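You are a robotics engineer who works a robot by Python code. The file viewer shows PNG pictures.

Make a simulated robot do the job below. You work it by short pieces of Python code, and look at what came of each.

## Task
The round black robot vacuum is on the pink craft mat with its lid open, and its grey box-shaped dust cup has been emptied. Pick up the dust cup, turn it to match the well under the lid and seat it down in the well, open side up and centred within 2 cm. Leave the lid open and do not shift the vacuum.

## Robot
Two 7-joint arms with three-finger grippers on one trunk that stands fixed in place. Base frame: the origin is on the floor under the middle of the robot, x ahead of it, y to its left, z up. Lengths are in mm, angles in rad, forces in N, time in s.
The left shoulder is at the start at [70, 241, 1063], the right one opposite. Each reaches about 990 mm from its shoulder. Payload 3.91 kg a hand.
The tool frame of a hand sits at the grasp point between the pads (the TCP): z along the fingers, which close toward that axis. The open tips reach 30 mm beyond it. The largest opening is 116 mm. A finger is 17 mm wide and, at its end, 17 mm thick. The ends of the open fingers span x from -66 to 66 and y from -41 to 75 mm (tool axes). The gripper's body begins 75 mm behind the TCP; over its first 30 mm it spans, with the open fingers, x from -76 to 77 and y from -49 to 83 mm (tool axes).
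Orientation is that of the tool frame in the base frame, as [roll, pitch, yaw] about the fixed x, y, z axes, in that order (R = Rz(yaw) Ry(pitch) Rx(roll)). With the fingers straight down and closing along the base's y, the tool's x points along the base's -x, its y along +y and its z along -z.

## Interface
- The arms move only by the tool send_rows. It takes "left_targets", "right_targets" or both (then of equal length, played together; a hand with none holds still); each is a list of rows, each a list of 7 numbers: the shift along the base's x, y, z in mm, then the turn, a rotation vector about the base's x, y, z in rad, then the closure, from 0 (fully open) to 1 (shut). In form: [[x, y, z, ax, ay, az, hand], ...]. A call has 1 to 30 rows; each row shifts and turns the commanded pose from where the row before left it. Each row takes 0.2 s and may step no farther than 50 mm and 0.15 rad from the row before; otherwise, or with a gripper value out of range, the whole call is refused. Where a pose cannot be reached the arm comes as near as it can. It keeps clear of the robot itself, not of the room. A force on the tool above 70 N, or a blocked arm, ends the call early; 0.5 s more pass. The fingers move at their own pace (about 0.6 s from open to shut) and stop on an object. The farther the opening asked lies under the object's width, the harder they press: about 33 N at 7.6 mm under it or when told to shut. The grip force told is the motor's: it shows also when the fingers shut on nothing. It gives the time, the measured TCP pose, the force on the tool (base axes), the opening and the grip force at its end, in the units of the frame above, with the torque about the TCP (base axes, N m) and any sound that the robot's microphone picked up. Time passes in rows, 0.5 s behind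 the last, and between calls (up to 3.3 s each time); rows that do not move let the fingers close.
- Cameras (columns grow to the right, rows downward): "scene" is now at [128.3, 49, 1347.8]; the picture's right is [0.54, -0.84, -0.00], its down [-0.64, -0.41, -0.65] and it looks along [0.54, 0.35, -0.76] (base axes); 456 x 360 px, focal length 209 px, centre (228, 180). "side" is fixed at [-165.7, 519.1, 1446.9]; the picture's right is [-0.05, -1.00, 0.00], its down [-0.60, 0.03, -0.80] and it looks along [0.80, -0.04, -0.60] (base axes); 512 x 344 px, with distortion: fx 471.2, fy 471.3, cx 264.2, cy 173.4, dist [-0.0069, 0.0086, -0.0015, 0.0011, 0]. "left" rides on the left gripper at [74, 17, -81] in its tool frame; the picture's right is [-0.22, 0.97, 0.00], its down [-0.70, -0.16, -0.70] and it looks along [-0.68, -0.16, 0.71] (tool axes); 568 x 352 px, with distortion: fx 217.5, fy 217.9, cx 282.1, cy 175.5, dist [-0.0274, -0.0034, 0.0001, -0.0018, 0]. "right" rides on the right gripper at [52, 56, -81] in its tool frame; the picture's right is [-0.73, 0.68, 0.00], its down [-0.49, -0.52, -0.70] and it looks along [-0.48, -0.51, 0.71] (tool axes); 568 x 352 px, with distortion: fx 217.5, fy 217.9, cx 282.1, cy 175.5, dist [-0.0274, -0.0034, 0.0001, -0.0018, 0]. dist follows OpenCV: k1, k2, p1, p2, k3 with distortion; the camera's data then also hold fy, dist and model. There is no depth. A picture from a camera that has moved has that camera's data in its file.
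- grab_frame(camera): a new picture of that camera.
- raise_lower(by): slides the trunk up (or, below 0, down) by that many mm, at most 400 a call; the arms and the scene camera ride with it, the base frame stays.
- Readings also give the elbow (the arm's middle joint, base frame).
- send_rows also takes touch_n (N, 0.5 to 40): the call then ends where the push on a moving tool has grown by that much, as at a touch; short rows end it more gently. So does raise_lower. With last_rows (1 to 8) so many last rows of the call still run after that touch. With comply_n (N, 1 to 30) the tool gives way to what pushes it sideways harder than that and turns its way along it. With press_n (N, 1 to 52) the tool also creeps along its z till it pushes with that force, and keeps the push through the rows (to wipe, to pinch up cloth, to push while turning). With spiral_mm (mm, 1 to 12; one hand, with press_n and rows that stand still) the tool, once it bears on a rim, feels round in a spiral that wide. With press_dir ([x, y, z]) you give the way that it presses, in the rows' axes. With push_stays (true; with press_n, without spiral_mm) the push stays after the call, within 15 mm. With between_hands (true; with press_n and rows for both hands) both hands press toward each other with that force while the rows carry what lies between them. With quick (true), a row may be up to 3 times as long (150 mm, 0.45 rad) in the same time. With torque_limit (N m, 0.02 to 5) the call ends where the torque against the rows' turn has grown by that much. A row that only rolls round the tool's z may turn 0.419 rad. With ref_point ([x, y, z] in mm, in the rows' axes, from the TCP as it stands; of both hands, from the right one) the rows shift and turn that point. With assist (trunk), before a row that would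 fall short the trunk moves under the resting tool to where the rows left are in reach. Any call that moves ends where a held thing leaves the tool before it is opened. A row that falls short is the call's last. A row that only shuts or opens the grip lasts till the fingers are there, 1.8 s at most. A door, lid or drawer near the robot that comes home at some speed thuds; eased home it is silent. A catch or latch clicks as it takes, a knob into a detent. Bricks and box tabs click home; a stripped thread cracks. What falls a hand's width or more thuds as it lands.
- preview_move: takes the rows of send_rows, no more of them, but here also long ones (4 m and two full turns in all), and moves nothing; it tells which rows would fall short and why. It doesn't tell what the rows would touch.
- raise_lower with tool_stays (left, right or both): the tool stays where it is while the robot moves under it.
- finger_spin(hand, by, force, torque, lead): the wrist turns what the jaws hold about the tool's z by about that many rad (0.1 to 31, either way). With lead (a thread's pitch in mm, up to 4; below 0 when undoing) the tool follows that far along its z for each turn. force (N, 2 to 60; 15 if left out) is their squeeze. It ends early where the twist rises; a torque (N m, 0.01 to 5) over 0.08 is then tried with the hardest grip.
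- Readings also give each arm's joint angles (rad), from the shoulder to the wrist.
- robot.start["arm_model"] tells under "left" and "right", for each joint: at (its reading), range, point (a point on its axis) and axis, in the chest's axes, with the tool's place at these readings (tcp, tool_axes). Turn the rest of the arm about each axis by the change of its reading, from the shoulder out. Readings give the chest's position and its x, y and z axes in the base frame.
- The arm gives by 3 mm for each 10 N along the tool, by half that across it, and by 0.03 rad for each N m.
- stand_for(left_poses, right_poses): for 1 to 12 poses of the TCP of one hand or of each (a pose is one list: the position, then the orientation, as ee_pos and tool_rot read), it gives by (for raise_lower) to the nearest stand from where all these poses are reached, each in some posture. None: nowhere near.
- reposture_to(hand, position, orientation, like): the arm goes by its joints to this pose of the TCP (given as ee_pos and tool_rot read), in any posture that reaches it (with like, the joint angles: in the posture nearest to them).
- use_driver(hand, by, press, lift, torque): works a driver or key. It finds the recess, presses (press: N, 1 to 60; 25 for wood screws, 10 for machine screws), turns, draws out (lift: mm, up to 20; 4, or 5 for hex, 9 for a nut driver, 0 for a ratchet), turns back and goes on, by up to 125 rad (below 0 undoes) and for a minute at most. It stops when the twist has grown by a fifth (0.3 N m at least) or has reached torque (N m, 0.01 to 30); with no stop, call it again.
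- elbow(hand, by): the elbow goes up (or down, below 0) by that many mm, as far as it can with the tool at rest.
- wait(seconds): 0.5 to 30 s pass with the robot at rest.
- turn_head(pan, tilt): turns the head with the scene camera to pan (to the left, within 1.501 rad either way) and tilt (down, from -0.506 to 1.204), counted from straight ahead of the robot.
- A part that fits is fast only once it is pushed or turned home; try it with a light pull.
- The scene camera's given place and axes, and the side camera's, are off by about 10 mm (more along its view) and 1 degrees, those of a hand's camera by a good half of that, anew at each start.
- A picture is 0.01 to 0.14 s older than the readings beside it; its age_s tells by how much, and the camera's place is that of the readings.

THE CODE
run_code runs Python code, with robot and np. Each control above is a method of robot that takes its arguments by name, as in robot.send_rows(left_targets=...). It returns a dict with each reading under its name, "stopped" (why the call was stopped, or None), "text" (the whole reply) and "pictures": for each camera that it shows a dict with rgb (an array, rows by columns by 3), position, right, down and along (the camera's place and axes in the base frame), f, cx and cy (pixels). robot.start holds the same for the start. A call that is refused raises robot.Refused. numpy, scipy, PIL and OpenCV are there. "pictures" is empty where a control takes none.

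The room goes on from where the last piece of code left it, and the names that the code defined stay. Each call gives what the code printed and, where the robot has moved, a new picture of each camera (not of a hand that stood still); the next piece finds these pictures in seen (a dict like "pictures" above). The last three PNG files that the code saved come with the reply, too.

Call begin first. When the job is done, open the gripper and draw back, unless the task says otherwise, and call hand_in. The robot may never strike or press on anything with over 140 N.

Request:
begin()

```text
The code runs in /workdir/runs/start0.
t: 0.0
left_ee_pos: [483.8, 533.6, 953.1]
left_tool_rot: [3.141, 0.0, 3.14]
left_force: [0.6, -0.1, 0.4]
left_ft_torque: [0.0, -0.01, -0.02]
left_gripper_width: 116.0
left_finger_force: 0.1
left_joint angles: [2.744, 0.126, -0.656, 1.831, 0.476, -1.084, -0.471]
left_elbow: [233.5, 308.4, 1388.8]
right_ee_pos: [431.9, 42.9, 946.8]
right_tool_rot: [-3.14, -0.001, 3.141]
right_force: [-0.2, 0.3, -0.2]
right_ft_torque: [0.0, 0.01, 0.01]
right_gripper_width: 116.1
right_finger_force: 0.0
right_joint angles: [2.133, 0.349, 1.326, 1.983, 1.571, 1.602, -2.105]
right_elbow: [377.8, -339.6, 1249.4]
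trunk travel left (down, up): [-600.0, 240.0]
chest position: [3.4, 1.3, 1063.1]
chest axes: [[1.0, 0.0002, -0.0036], [-0.0002, 1.0, -0.0012], [0.0036, 0.0012, 1.0]]
head pan, tilt: [0.574, 0.862]
at 0 s; pictures: scene, right, left, side
```

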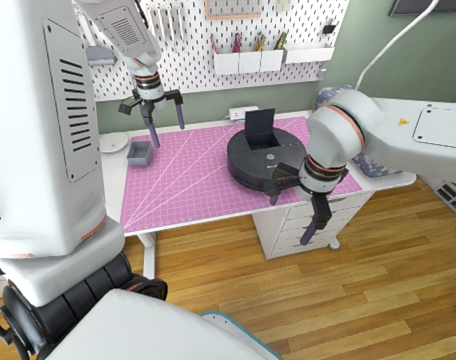

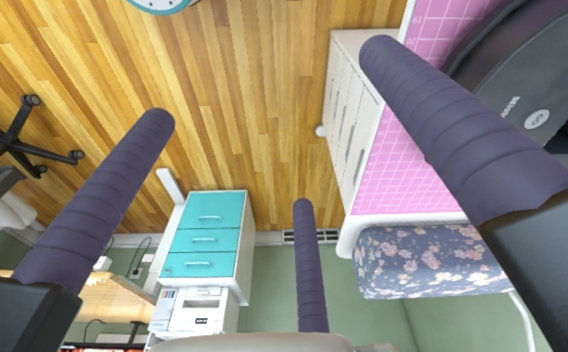

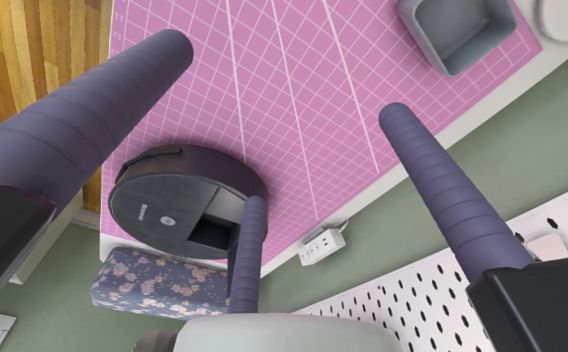

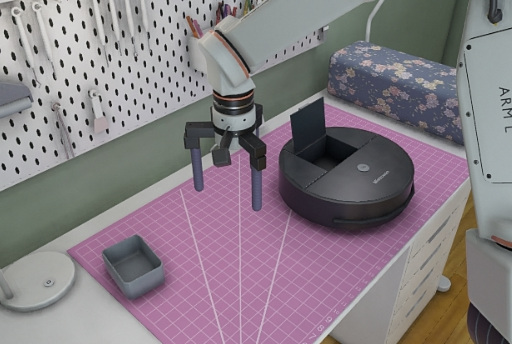

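```python
import numpy as np, cv2
from PIL import Image
S=robot.start
print(S.keys())
for k,p in S['pictures'].items():
    print(k,{a:(b if a!='rgb' else b.shape) for a,b in p.items()})
def save(p,name,box=None,s=3):
    im=Image.fromarray(np.asarray(p['rgb']).astype(np.uint8))
    if box: im=im.crop(box)
    im=im.resize((im.width*s,im.height*s),Image.BICUBIC); im.save(name)
save(S['pictures']['side'],'side.png',s=3)
save(S['pictures']['scene'],'scene.png',(80,60,400,280),s=4)
save(S['pictures']['left'],'left.png',s=2)
print(S['arm_model'])
```

```text
dict_keys(['stopped', 'text', 't', 'left_ee_pos', 'left_tool_rot', 'left_force', 'left_ft_torque', 'left_gripper_width', 'left_finger_force', 'left_joint angles', 'left_elbow', 'right_ee_pos', 'right_tool_rot', 'right_force', 'right_ft_torque', 'right_gripper_width', 'right_finger_force', 'right_joint angles', 'right_elbow', 'trunk travel left (down, up)', 'chest position', 'chest axes', 'head pan, tilt', 'pictures', 'arm_model'])
scene {'position': array([ 128.3,   49. , 1347.8]), 'right': array([ 0.5431, -0.8397, -0.0009]), 'down': array([-0.6401, -0.4133, -0.6476]), 'along': array([ 0.5434,  0.3523, -0.762 ]), 'f': 209.1, 'cx': 228.0, 'cy': 180.0, 'age_s': 0.142, 'rgb': (360, 456, 3)}
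right {'position': array([ 381.7,   99.7, 1029.1]), 'right': array([ 7.323e-01,  6.810e-01, -4.000e-04]), 'down': array([ 0.4875, -0.5239,  0.6985]), 'along': array([ 0.4754, -0.5116, -0.7156]), 'f': 217.5, 'cx': 282.1, 'cy': 175.5, 'fy': 217.9, 'dist': array([-0.0274, -0.0034,  0.0001, -0.0018,  0.    ]), 'model': 'radial', 'age_s': 0.133, 'rgb': (352, 568, 3)}
left {'position': array([ 408.9,  550.2, 1033.5]), 'right': array([ 2.249e-01,  9.744e-01, -2.000e-04]), 'down': array([ 0.6956, -0.1605,  0.7002]), 'along': array([ 0.6822, -0.1576, -0.714 ]), 'f': 217.5, 'cx': 282.1, 'cy': 175.5, 'fy': 217.9, 'dist': array([-0.0274, -0.0034,  0.0001, -0.0018,  0.    ]), 'model': 'radial', 'age_s': 0.14, 'rgb': (352, 568, 3)}
side {'position': array([-165.7,  519.1, 1446.9]), 'right': array([-0.0469, -0.9989,  0.    ]), 'down': array([-0.6019,  0.0282, -0.7981]), 'along': array([ 0.7972, -0.0374, -0.6025]), 'f': 471.2, 'cx': 264.2, 'cy': 173.4, 'fy': 471.3, 'dist': array([-0.0069,  0.0086, -0.0015,  0.0011,  0.    ]), 'model': 'radial', 'age_s': 0.136, 'rgb': (344, 512, 3)}
{'left': {'at': [2.74453, 0.12549, -0.65589, 1.83068, 0.47613, -1.08333, -0.47106], 'range': [[-1.15192, 2.96706], [-0.40143, 2.56563], [-2.56563, 2.56563], [0.03491, 2.51327], [-2.86234, 2.86234], [-2.86234, 2.86234], [-3.00197, 3.00197]], 'point': [[66.2, 163.8, 0.8], [66.2, 239.7, 0.9], [108.4, 253.5, 102.7], [229.8, 305.3, 328.0], [320.2, 383.3, 279.2], [474.3, 530.0, 121.1], [474.7, 530.1, 66.1]], 'axis': [[0.0, -1.0, -0.0012], [-0.9236, -0.0005, 0.3834], [-0.3804, -0.124, -0.9165], [-0.6013, 0.7861, 0.1432], [-0.5813, -0.5534, 0.5965], [0.3896, -0.7724, 0.5016], [-0.0068, -0.0016, 1.0]], 'slides': [False, False, False, False, False, False, False], 'tcp': [475.8, 530.4, -103.9], 'tool_axes': [[-1.0, 0.0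, -0.0068], [0.0, 1.0, 0.0016], [0.0068, 0.0016, -1.0]]}, 'right': {'at': [2.13332, 0.34924, 1.32732, 1.98322, 1.57045, 1.60274, -2.10469], 'range': [[-1.15192, 2.96706], [-0.40143, 2.56563], [-2.56563, 2.56563], [0.03491, 2.51327], [-2.86234, 2.86234], [-2.86234, 2.86234], [-3.00197, 3.00197]], 'point': [[66.2, -166.4, 0.4], [66.2, -242.3, 0.3], [154.2, -280.3, 56.2], [373.0, -339.5, 185.9], [409.1, -216.5, 172.7], [424.4, 41.5, 113.3], [424.7, 41.6, 58.3]], 'axis': [[0.0, -1.0, -0.0012], [0.5364, 0.001, -0.8439], [0.793, -0.3429, 0.5036], [-0.451, 0.2255, 0.8636], [0.0574, 0.9729, -0.2241], [-0.7424, 0.442, -0.5035], [0.0056, 0.0019, -1.0]], 'slides': [False, False, False, False, False, False, False], 'tcp': [425.6, 41.9, -111.7], 'tool_axes': [[-1.0, 0.0005, -0.0056], [0.0004, 1.0, 0.0019], [0.0056, 0.0019, -1.0]]}}
at 0 s; pictures: side.png, scene.png, left.png
```

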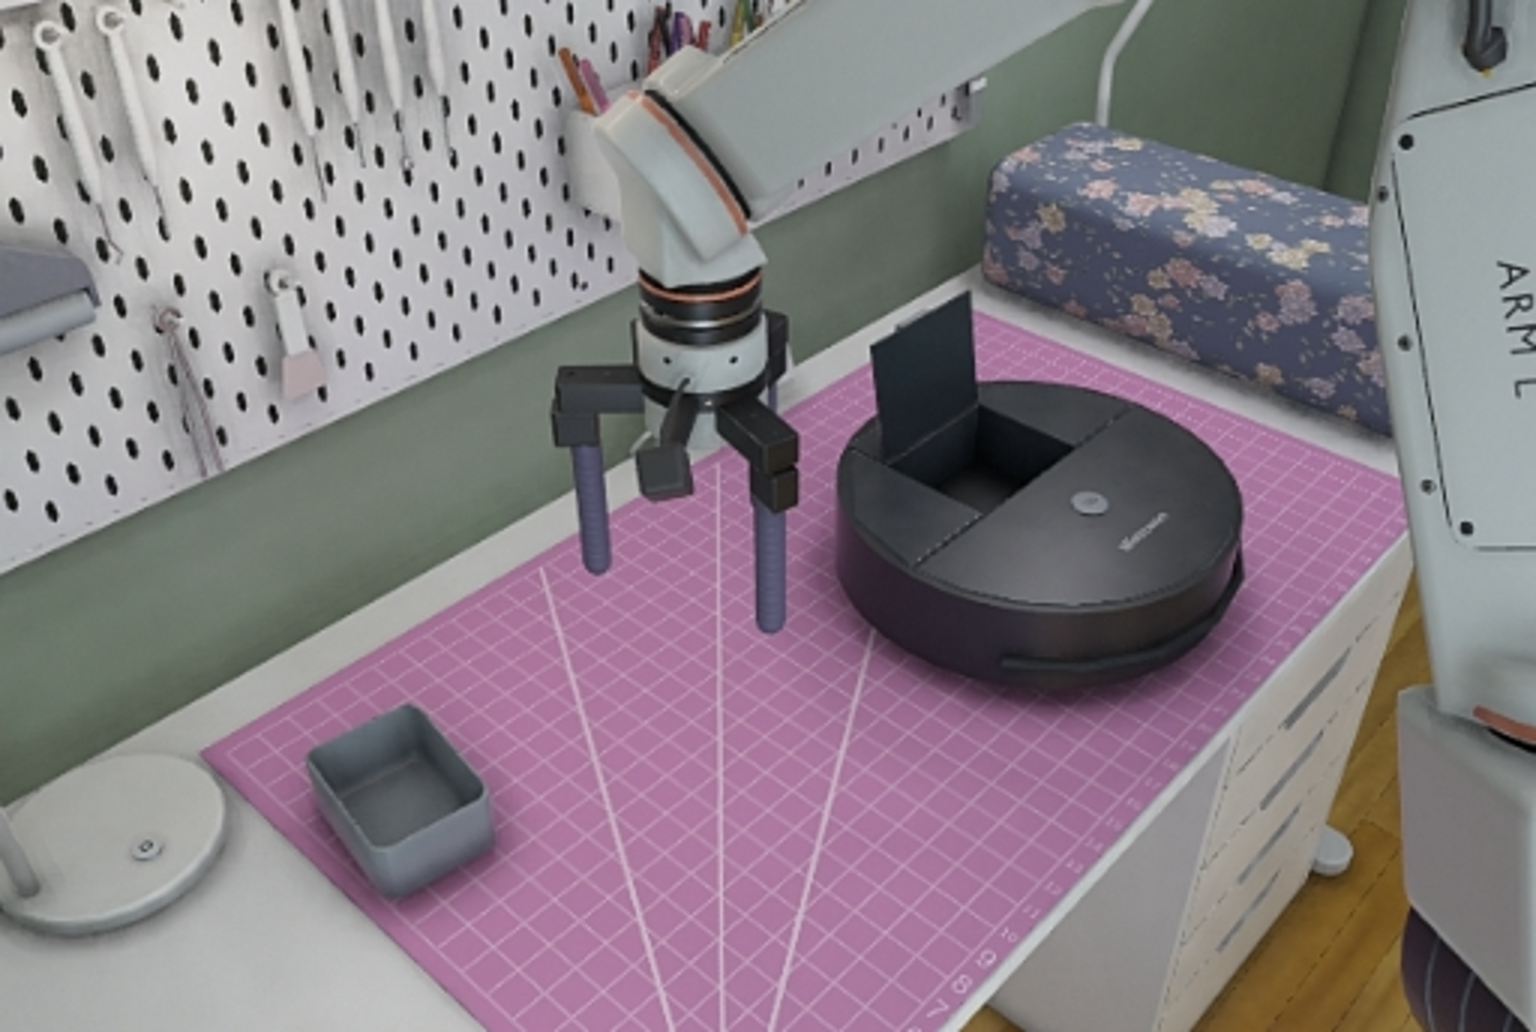

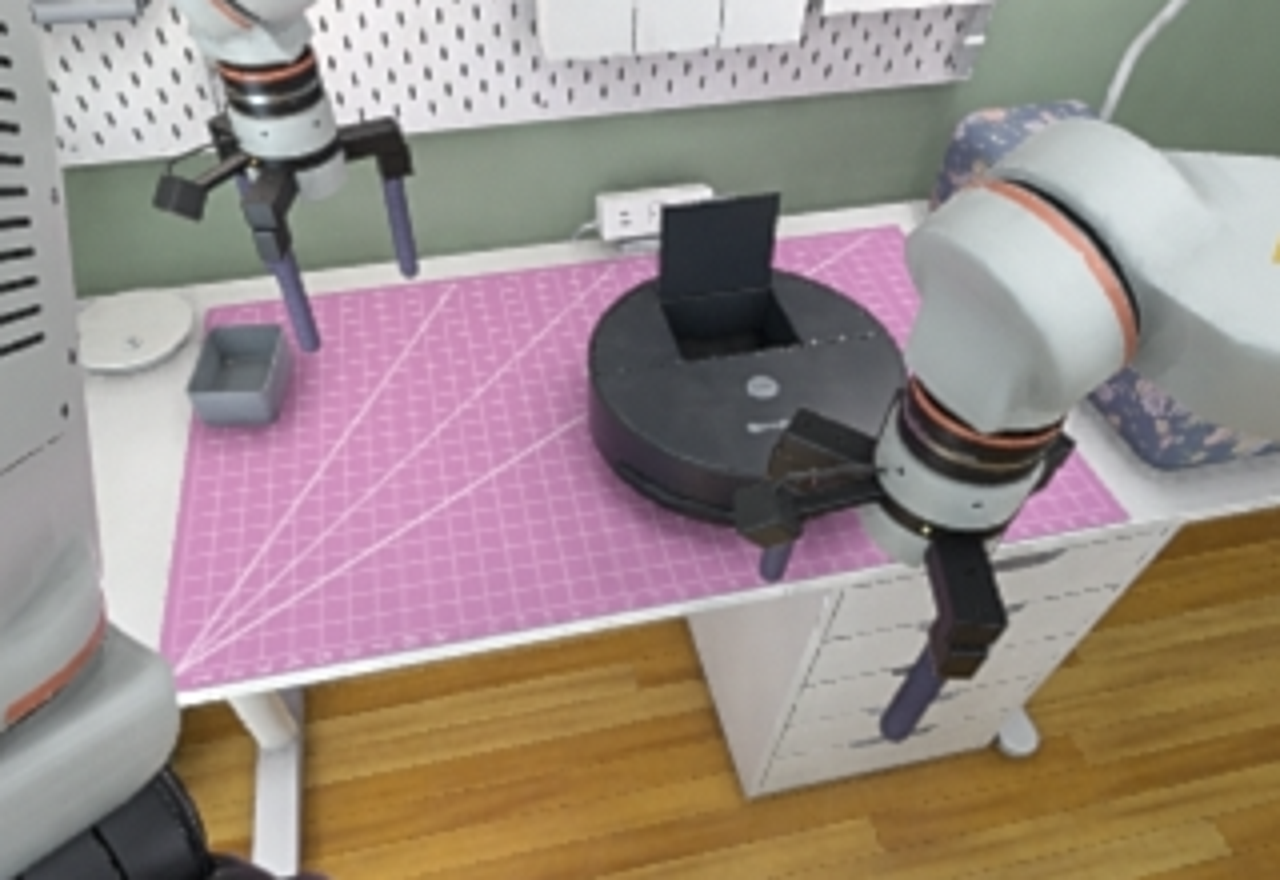

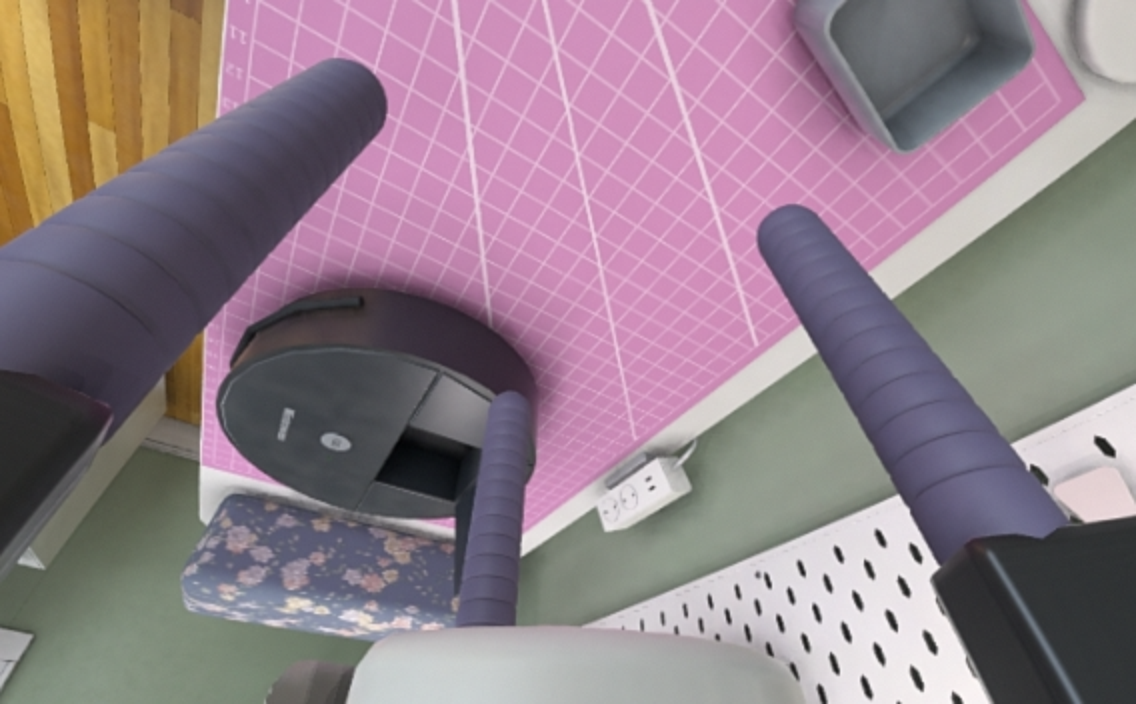

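```python
from scipy.spatial.transform import Rotation as Rot
def ray(p,uv):
    uv=np.array(uv,float)
    K=np.array([[p['f'],0,p['cx']],[0,p.get('fy',p['f']),p['cy']],[0,0,1]])
    d=np.array(p.get('dist',np.zeros(5)),float)
    n=cv2.undistortPointsIter(uv.reshape(1,1,2),K,d,None,None,(cv2.TERM_CRITERIA_COUNT|cv2.TERM_CRITERIA_EPS,50,1e-9)).ravel()
    v=n[0]*np.array(p['right'])+n[1]*np.array(p['down'])+np.array(p['along'])
    return np.array(p['position'],float),v/np.linalg.norm(v)
def proj(p,X):
    X=np.atleast_2d(np.array(X,float))-np.array(p['position'])
    Rm=np.array([p['right'],p['down'],p['along']])
    K=np.array([[p['f'],0,p['cx']],[0,p.get('fy',p['f']),p['cy']],[0,0,1]])
    d=np.array(p.get('dist',np.zeros(5)),float)
    return cv2.projectPoints((X@Rm.T).reshape(-1,1,3),np.zeros(3),np.zeros(3),K,d)[0].reshape(-1,2)
def tri(obs):
    A=np.zeros((3,3));b=np.zeros(3);rs=[]
    for p,uv in obs:
        o,v=ray(p,uv);M=np.eye(3)-np.outer(v,v);A+=M;b+=M@o;rs.append((o,M))
    X=np.linalg.solve(A,b)
    return X,[round(float(np.linalg.norm(M@(X-o))),1) for o,M in rs]
def onz(p,uv,z):
    o,v=ray(p,uv);return o+v*(z-o[2])/v[2]
np.set_printoptions(precision=3,suppress=True)
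P=S['pictures']
sd=lambda u,v:(P['side'],((u+.5)/3-.5,(v+.5)/3-.5))
sc=lambda u,v:(P['scene'],((u+.5)/4-.5+80,(v+.5)/4-.5+60))
lf=lambda u,v:(P['left'],((u+.5)/2-.5,(v+.5)/2-.5))
print('well bl',tri([sd(888,462),sc(662,300)]))
print('well br',tri([sd(977,405),sc(772,288)]))
print('well fr',tri([sd(1075,447),sc(800,343),lf(376,480)]))
print('well fl',tri([sd(980,513),sc(684,360),lf(407,427)]))
print('button',tri([sd(1088,502),sc(763,386),lf(335,441)]))
print('lid tl',tri([sd(872,345),sc(662,207)]))
print('lid tr',tri([sd(970,291),sc(779,193)]))
print('cup bl',tri([sd(308,755),sc(208,328),lf(1033,55)]))
print('cup br',tri([sd(408,704),sc(284,324),lf(900,152)]))
print('cup fr',tri([sd(487,790),sc(268,392),lf(826,25)]))
print('cup fl',tri([sd(378,852),sc(190,392)]))
print('mat bl',tri([sd(202,752),sc(208,308),lf(1085,97)]))
print('line1',tri([sd(542,568),sc(457,286),lf(756,345)]))
print('line2',tri([sd(718,465),sc(615,267),lf(635,438)]))
```

```text
well bl (array([801.374, 394.521, 773.709]), [1.2, 1.2])
well br (array([896.825, 304.773, 766.564]), [1.3, 1.3])
well fr (array([807.1  , 234.843, 780.006]), [2.2, 0.9, 1.8])
well fl (array([717.241, 324.543, 781.535]), [6.3, 3.0, 4.0])
button (array([723.555, 239.46 , 783.178]), [4.9, 2.5, 3.5])
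lid tl (array([815.986, 410.005, 876.624]), [2.0, 2.0])
lid tr (array([902.03 , 318.88 , 877.972]), [1.2, 1.2])
cup bl (array([514.228, 814.053, 743.004]), [3.4, 1.3, 4.5])
cup br (array([567.047, 754.966, 736.097]), [5.1, 3.2, 7.5])
cup fr (array([479.373, 687.787, 739.13 ]), [5.5, 2.7, 4.7])
cup fl (array([436.895, 756.344, 736.703]), [0.3, 0.3])
mat bl (array([573.032, 915.418, 688.803]), [3.4, 2.4, 4.9])
line1 (array([788.334, 688.684, 680.461]), [3.2, 0.6, 3.8])
line2 (array([930.298, 534.811, 685.526]), [4.4, 0.4, 4.0])
at 0 s; pictures: none, as the robot has not moved
```

```python
r=robot.turn_head(pan=1.0,tilt=0.35)
print(r['text'])
g=robot.grab_frame(camera='scene')
save(g['pictures']['scene'],'scene.png',s=3)
```

```text
t: 1.3
left_ee_pos: [483.6, 533.8, 953.3]
left_tool_rot: [-3.141, -0.002, 3.14]
left_force: [-0.6, 0.1, -0.6]
left_ft_torque: [-0.04, -0.01, 0.0]
left_gripper_width: 116.0
left_finger_force: 0.0
left_joint angles: [2.745, 0.126, -0.656, 1.829, 0.476, -1.086, -0.469]
left_elbow: [233.5, 308.4, 1388.8]
right_ee_pos: [432.1, 43.4, 946.9]
right_tool_rot: [-3.138, -0.001, 3.141]
right_force: [0.3, 0.7, -1.2]
right_ft_torque: [-0.02, 0.03, 0.0]
right_gripper_width: 116.1
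right_finger_force: 0.0
right_joint angles: [2.133, 0.347, 1.326, 1.981, 1.571, 1.604, -2.107]
right_elbow: [377.0, -336.0, 1248.7]
trunk travel left (down, up): [-600.0, 240.0]
chest position: [3.3, 1.4, 1063.1]
chest axes: [[1.0, 0.0, -0.0036], [0.0, 1.0, -0.0012], [0.0036, 0.0012, 1.0]]
head pan, tilt: [1.0, 0.351]
at 1 s; pictures: scene, side, scene.png
```

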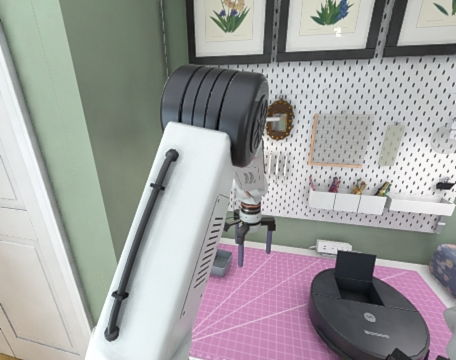

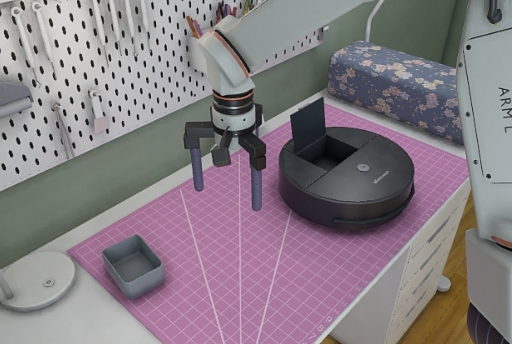

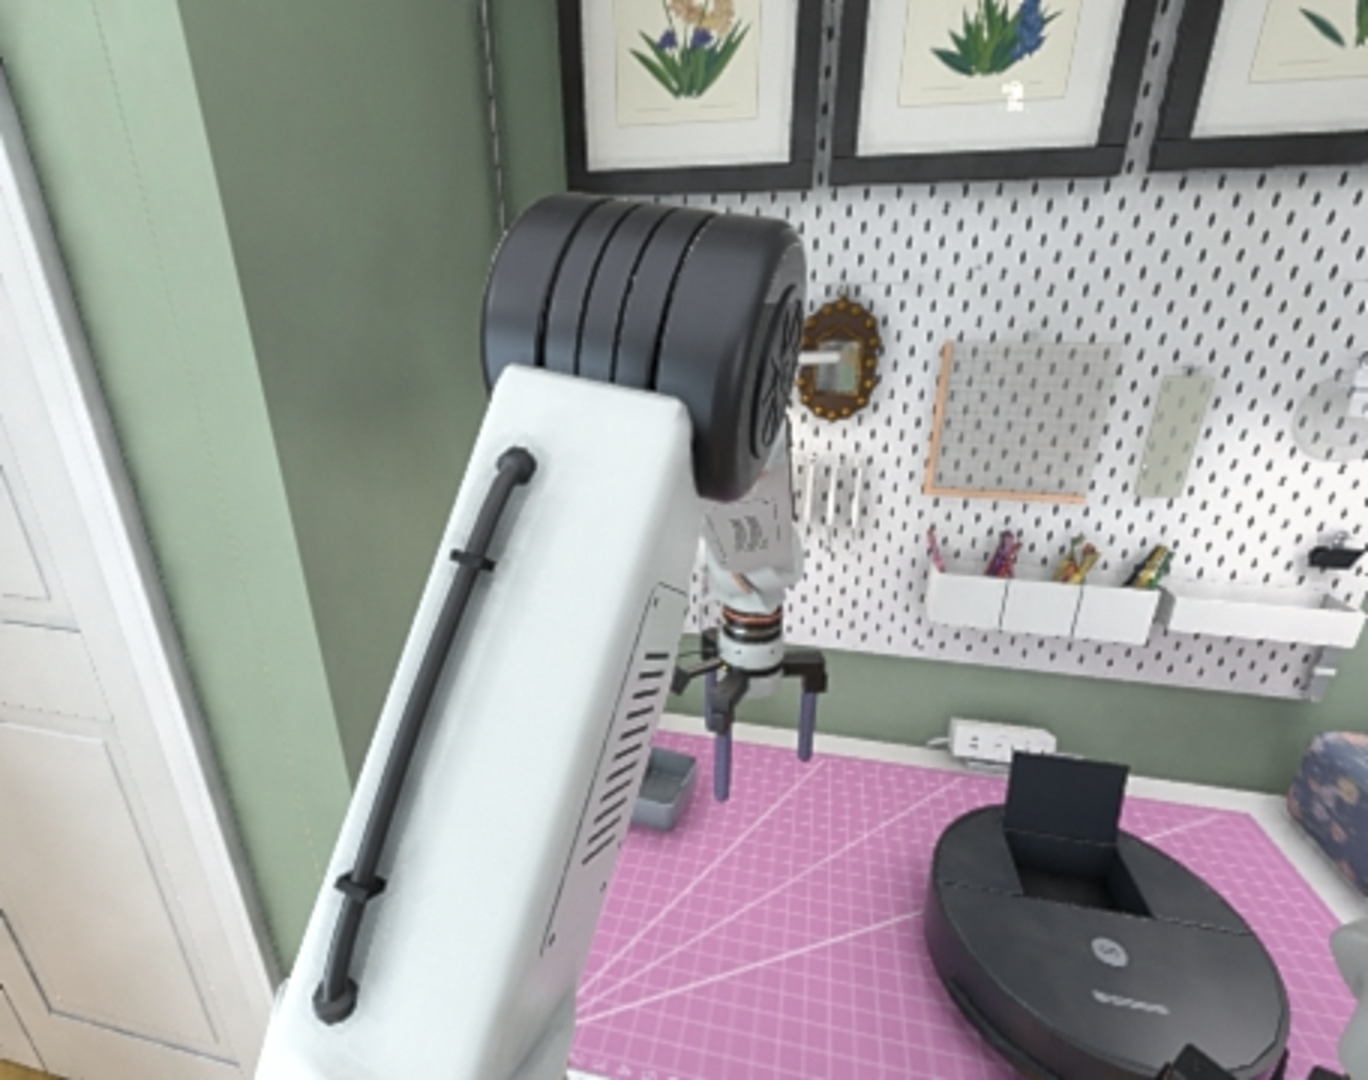

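```python
last=r
def upd(r):
    global last
    last=r; return r
def pose(h='left',r=None):
    r=r or last
    return np.array(r[h+'_ee_pos'],float),Rot.from_euler('xyz',r[h+'_tool_rot'])
def down(yaw_deg):
    # fingers down; yaw 0 = start orientation
    return Rot.from_euler('z',yaw_deg,degrees=True)*Rot.from_euler('xyz',[np.pi,0,np.pi])
grip={'left':0.0,'right':0.0}
def mkrows(pos,R,h='left',step=30,astep=0.1,g=None):
    p0,R0=pose(h)
    d=np.array(pos,float)-p0 if pos is not None else np.zeros(3)
    rv=(R*R0.inv()).as_rotvec() if R is not None else np.zeros(3)
    n=int(max(1,np.ceil(np.linalg.norm(d)/step),np.ceil(np.linalg.norm(rv)/astep)))
    g=grip[h] if g is None else g
    return [list(map(float,[*(d/n),*(rv/n),g])) for _ in range(n)]
def brief(r,h='left'):
    print('stopped:',r['stopped'],'| pos',r[h+'_ee_pos'],'rot',r[h+'_tool_rot'],'F',r[h+'_force'],'T',r[h+'_ft_torque'],'w',r[h+'_gripper_width'],'ff',r[h+'_finger_force'],'\n   q',r[h+'_joint angles'],'elbow',r[h+'_elbow'],'trunk',r.get('trunk travel left (down, up)'))
    if 'sound' in r['text'].lower() or 'heard' in r['text'].lower(): print(r['text'])
def move(pos,R=None,h='left',step=30,astep=0.1,g=None,**kw):
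    rows=mkrows(pos,R,h,step,astep,g)
    if g is not None: grip[h]=g
    for i in range(0,len(rows),30):
        r=upd(robot.send_rows(**{h+'_targets':rows[i:i+30]},**kw))
        if r['stopped']: break
    brief(r,h); return r
def prev(pos,R=None,h='left'):
    rows=mkrows(pos,R,h,50,0.15)
    print(robot.preview_move(**{h+'_targets':rows[:30]})['text'])
Rt=Rot.from_euler('z',80,degrees=True)*Rot.from_euler('y',-35,degrees=True)*down(0)
print(Rt.as_matrix())
prev([470,540,953],Rt)
```

```text
[[-0.142 -0.985  0.1  ]
 [-0.807  0.174  0.565]
 [-0.574  0.    -0.819]]
left hand would fall short: row 11 (row 11: the arm would meet the robot's body; short by 1.0 mm and 0.07 rad; another posture of the arm reaches the last pose; with assist the robot looks for a place from which the rows are in reach)
at 1 s; pictures: scene, side
```

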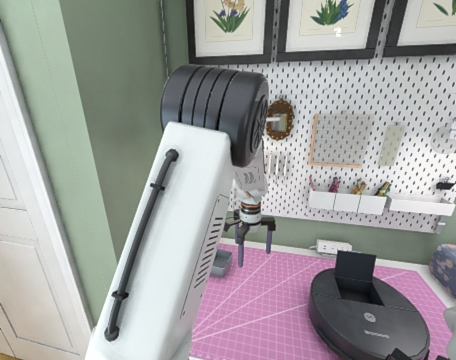

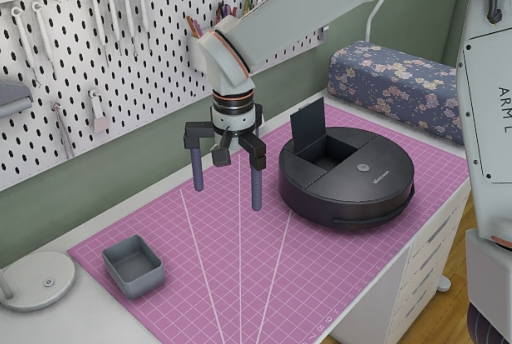

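```python
Rt=Rot.from_euler('z',80,degrees=True)*Rot.from_euler('y',-25,degrees=True)*down(0)
prev([490,560,953],Rt)
r=move([490,560,953],Rt)
V={}
def snap(name,cam='left',s=2):
    g=robot.grab_frame(camera=cam)['pictures'][cam]
    V[name]=g; save(g,name+'.png',s=s); return g
snap('a1')
snap('s1','scene',3);
```

```text
every row is in reach
stopped: None | pos [488.1, 557.4, 954.4] rot [-3.14, 0.439, -1.747] F [-0.1, 0.2, -0.6] T [0.01, -0.03, 0.01] w 116.0 ff 0.1 
   q [2.583, -0.225, -0.782, 2.004, 0.578, -0.656, 0.695] elbow [284.5, 177.9, 1358.1] trunk [-600.0, 240.0]
at 6 s; pictures: scene, left, side, a1.png, s1.png
```

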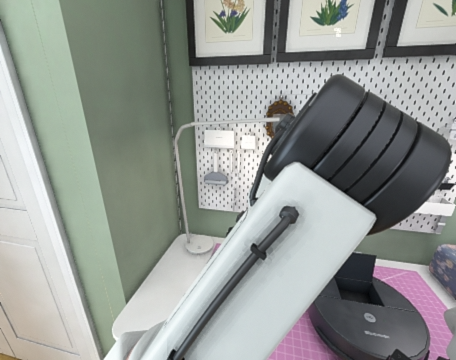

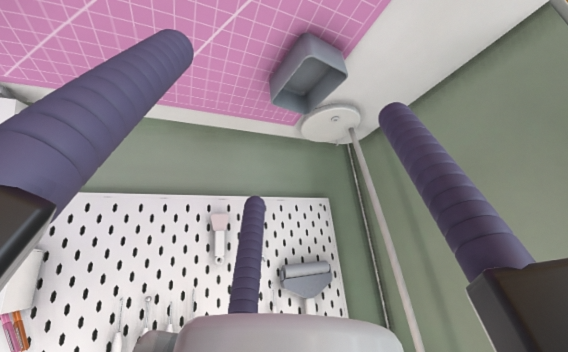

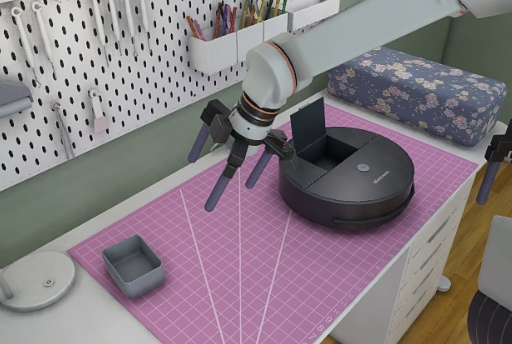

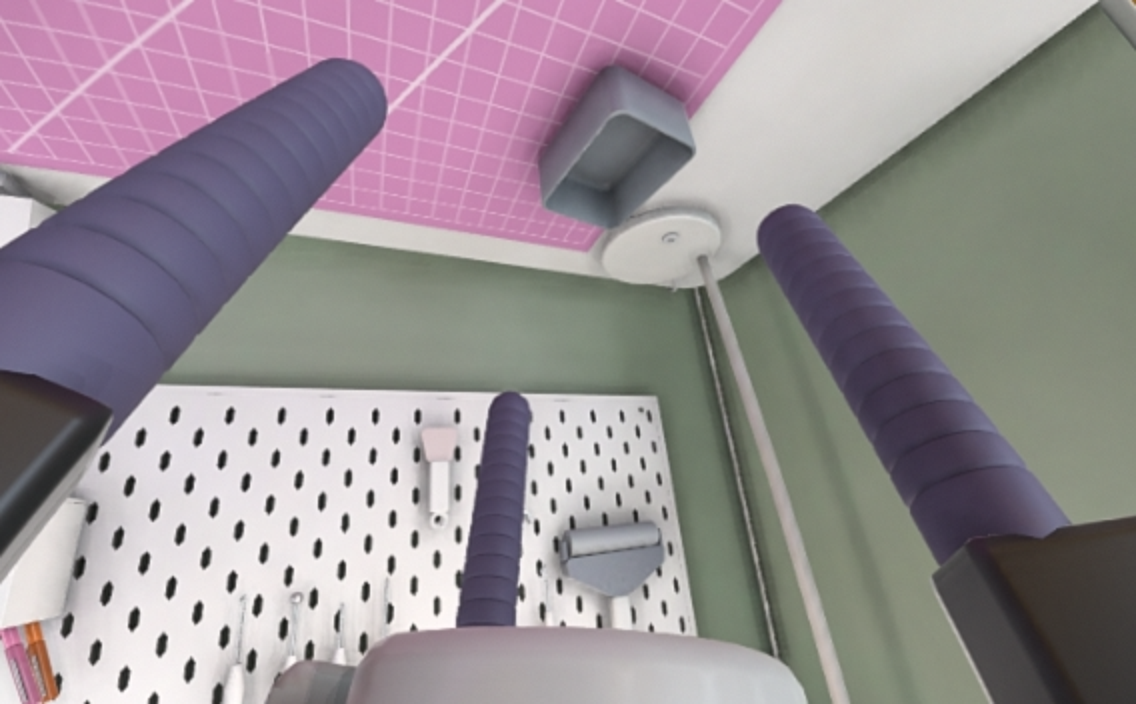

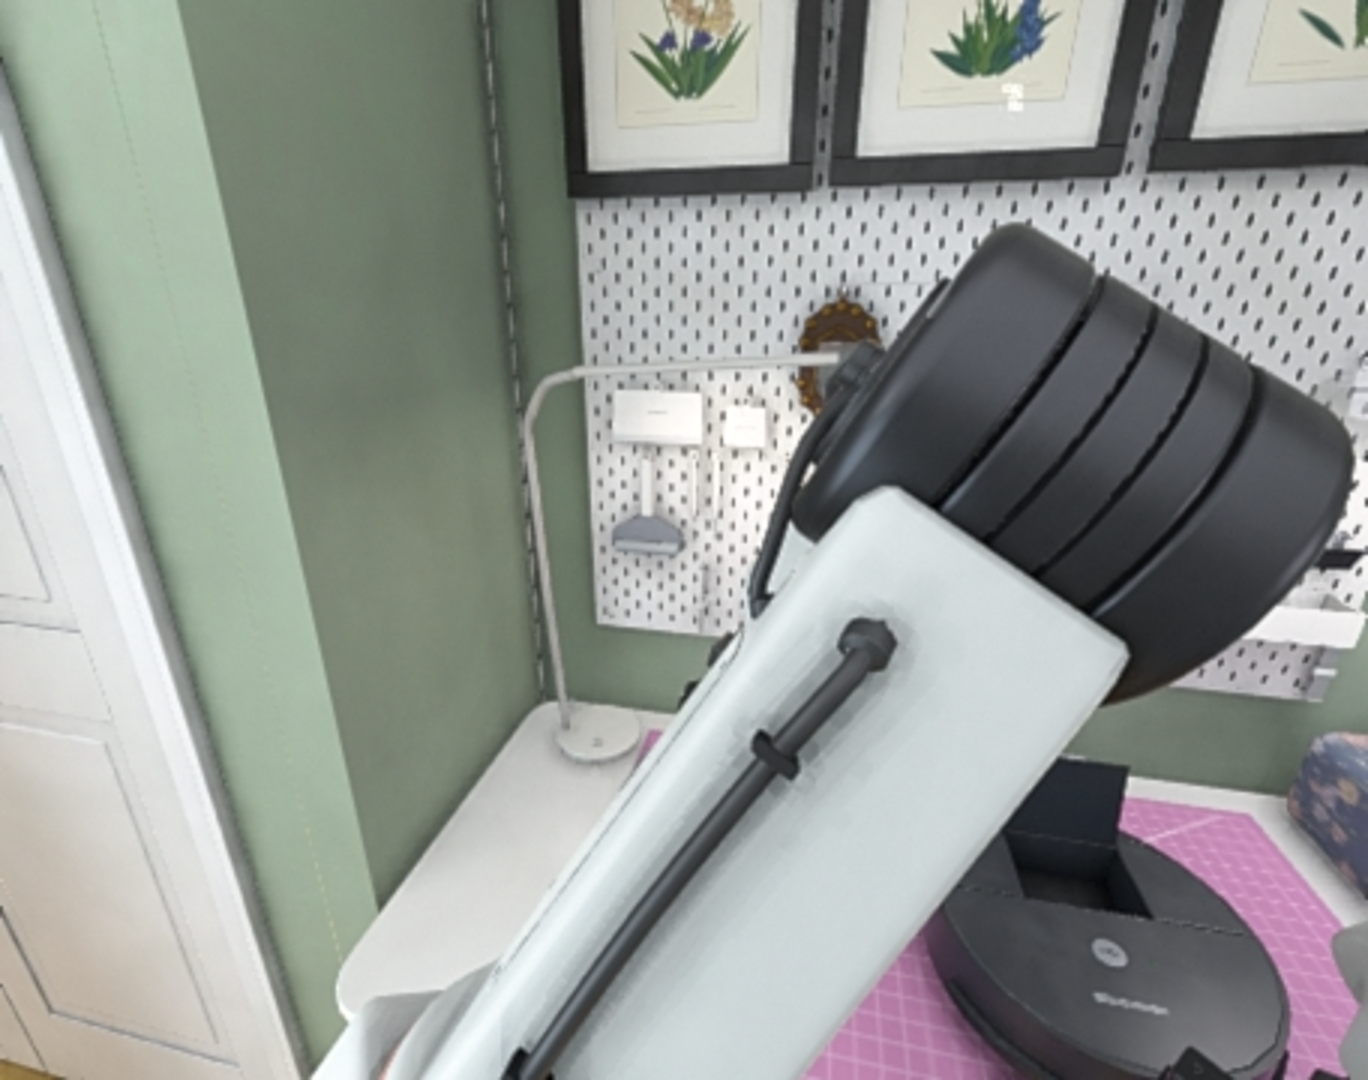

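```python
def ob(name,u,v,s,off=(0,0)): return (V[name],((u+.5)/s-.5+off[0],(v+.5)/s-.5+off[1]))
base,e=tri([ob('s1',565,727,3),ob('a1',703,260,2),sd(27,888)]);print('post base',base,e)
print('btn',tri([ob('s1',598,742,3),ob('a1',671,237,2),sd(146,848)]))
for uv in [(530,420),(545,385),(575,373),(700,365),(838,357)]:
    o,v=ray(*ob('s1',*uv,3))
    t=np.linalg.norm(base[:2]-o[:2])/np.linalg.norm(v[:2]);print(uv,o+t*v,[onz(*ob('s1',*uv,3),z) for z in (1220,1250)])
for uv in [(540,705),(380,910),(340,990)]: print('table edge',onz(*ob('s1',*uv,3),683))
print('wall/floor',onz(*ob('s1',310,1070,3),0))
print('peg bl',tri([ob('s1',597,624,3),ob('a1',657,397,2)]))
```

```text
post base [438.922 988.363 704.599] [4.4, 4.3, 3.8]
btn (array([470.613, 921.907, 701.927]), [3.7, 5.5, 4.4])
(530, 420) [ 421.927  994.354 1248.671] [array([ 480.652, 1166.11 , 1220.   ]), array([ 419.205,  986.393, 1250.   ])]
(545, 385) [ 445.898  985.799 1298.186] [array([ 702.9  , 1676.705, 1220.   ]), array([ 604.288, 1411.603, 1250.   ])]
(575, 373) [ 486.748  969.523 1314.194] [array([ 899.696, 1940.267, 1220.   ]), array([ 768.175, 1631.092, 1250.   ])]
(700, 365) [ 647.121  882.327 1323.889] [array([1381.694, 1970.491, 1220.   ]), array([1169.572, 1656.262, 1250.   ])]
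(838, 357) [ 798.511  755.468 1336.337] [array([2062.758, 1980.524, 1220.   ]), array([1736.745, 1664.617, 1250.   ])]
table edge [ 432.066 1110.902  683.   ]
table edge [102.247 797.36  683.   ]
table edge [ 48.707 712.571 683.   ]
wall/floor [ -78.791 1163.376    0.   ]
peg bl (array([ 539.78 , 1062.748,  849.19 ]), [0.2, 0.2])
at 6 s; pictures: none, as the robot has not moved
```

```python
prev([520,680,860],down(97))
r=move([520,680,860],down(97))
r=upd(robot.wait(seconds=0.6));brief(r)
snap('c1',s=3);
```

```text
every row is in reach
stopped: None | pos [520.9, 679.5, 859.0] rot [3.131, -0.002, -1.446] F [0.8, -0.1, -0.8] T [-0.05, 0.01, -0.01] w 116.0 ff 0.0 
   q [2.332, 0.363, -0.78, 1.386, 0.726, -1.155, 0.984] elbow [332.7, 395.6, 1282.1] trunk [-600.0, 240.0]
stopped: None | pos [520.6, 679.6, 859.0] rot [3.136, -0.001, -1.448] F [0.1, -0.2, -0.5] T [0.0, 0.0, 0.01] w 116.0 ff 0.0 
   q [2.332, 0.363, -0.78, 1.386, 0.726, -1.15, 0.981] elbow [332.7, 395.6, 1282.1] trunk [-600.0, 240.0]
at 8 s; pictures: scene, left, side, c1.png
```

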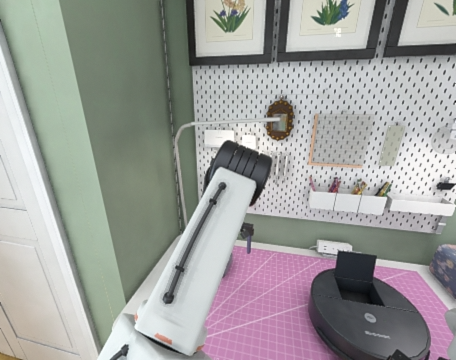

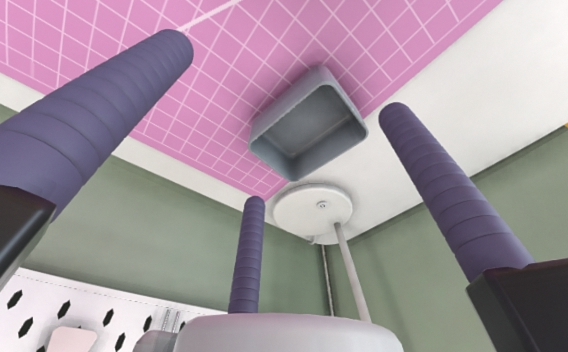

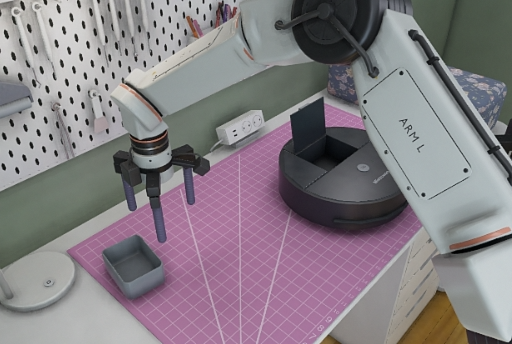

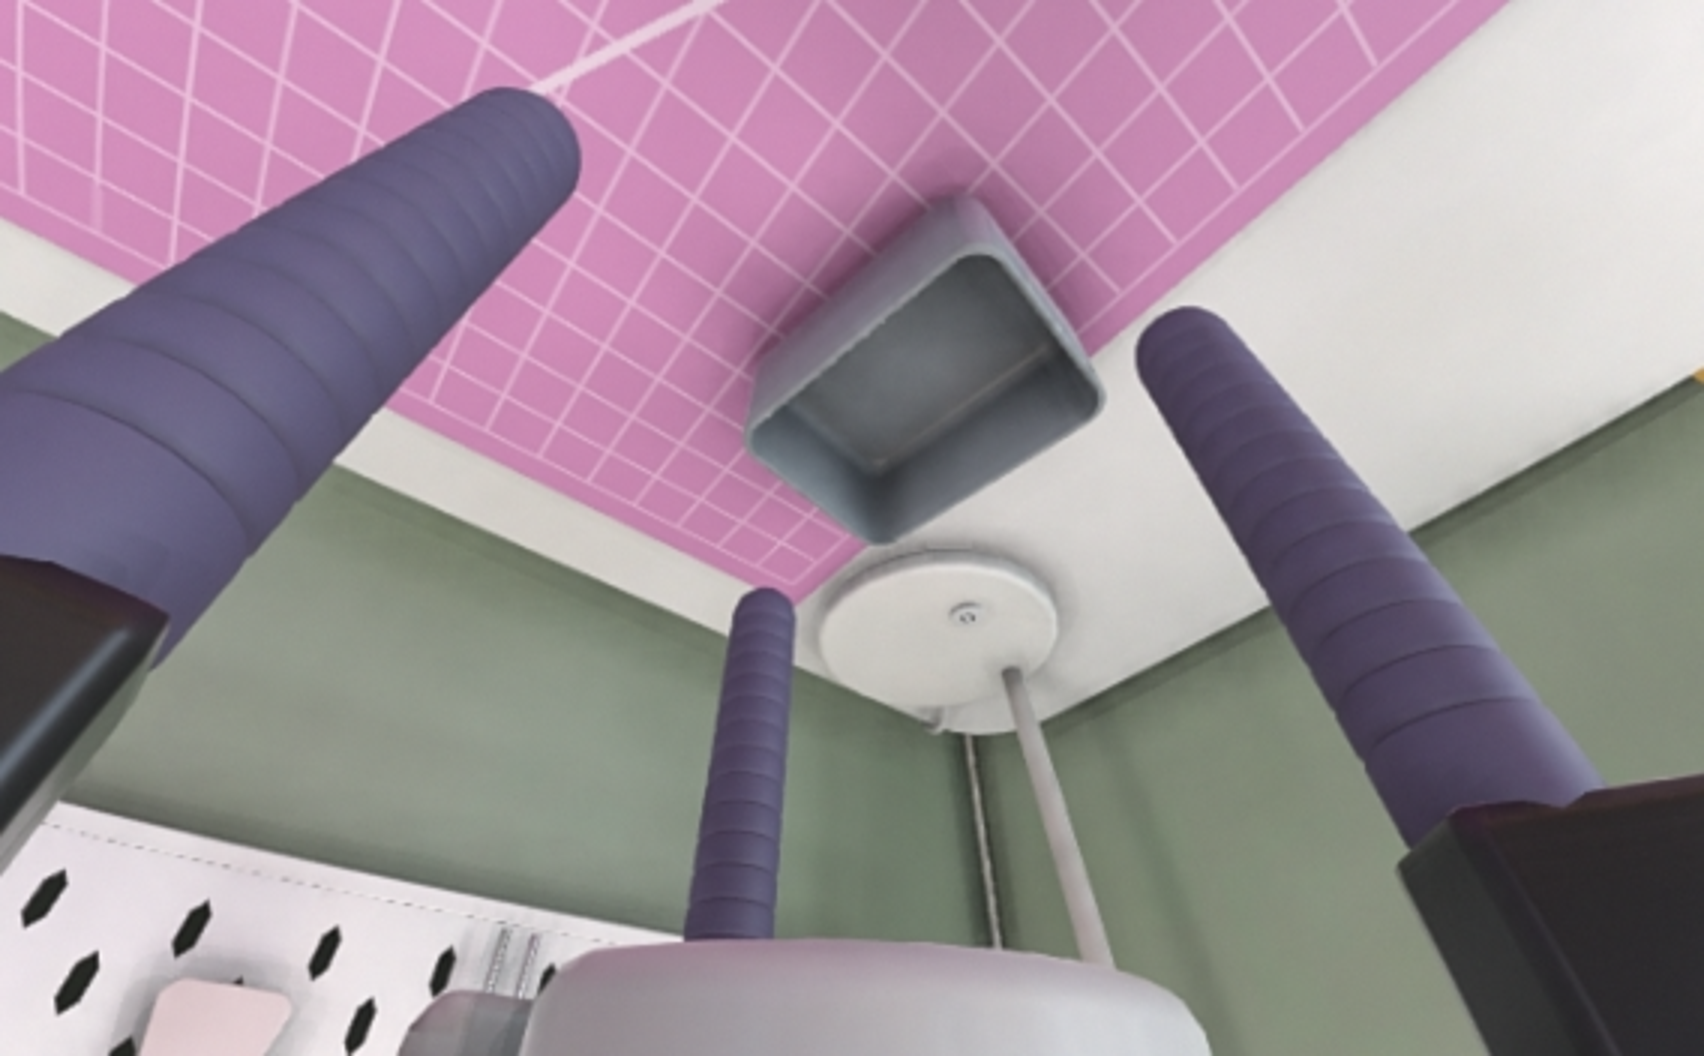

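```python
def settle():
    r=upd(robot.wait(seconds=0.6));return r
r=move([515,725,800],down(97));settle();snap('c2',s=3);V['c2']['pose']=pose()
r=move([490,745,815],down(20));settle();snap('c3',s=3);V['c3']['pose']=pose()
```

```text
stopped: None | pos [514.4, 724.2, 800.7] rot [-3.14, 0.0, -1.447] F [-0.6, -0.1, -0.1] T [0.02, -0.04, 0.0] w 116.0 ff 0.0 
   q [2.211, 0.499, -0.737, 1.253, 0.719, -1.107, 0.927] elbow [333.0, 438.2, 1234.2] trunk [-600.0, 240.0]
stopped: None | pos [488.2, 745.7, 818.6] rot [-3.14, -0.001, -2.787] F [0.7, -0.2, -0.4] T [-0.01, -0.05, 0.03] w 116.0 ff 0.2 
   q [2.407, 0.663, -0.632, 1.264, 0.328, -1.087, -0.253] elbow [275.9, 483.9, 1248.6] trunk [-600.0, 240.0]
at 15 s; pictures: scene, left, side, c2.png, c3.png
```

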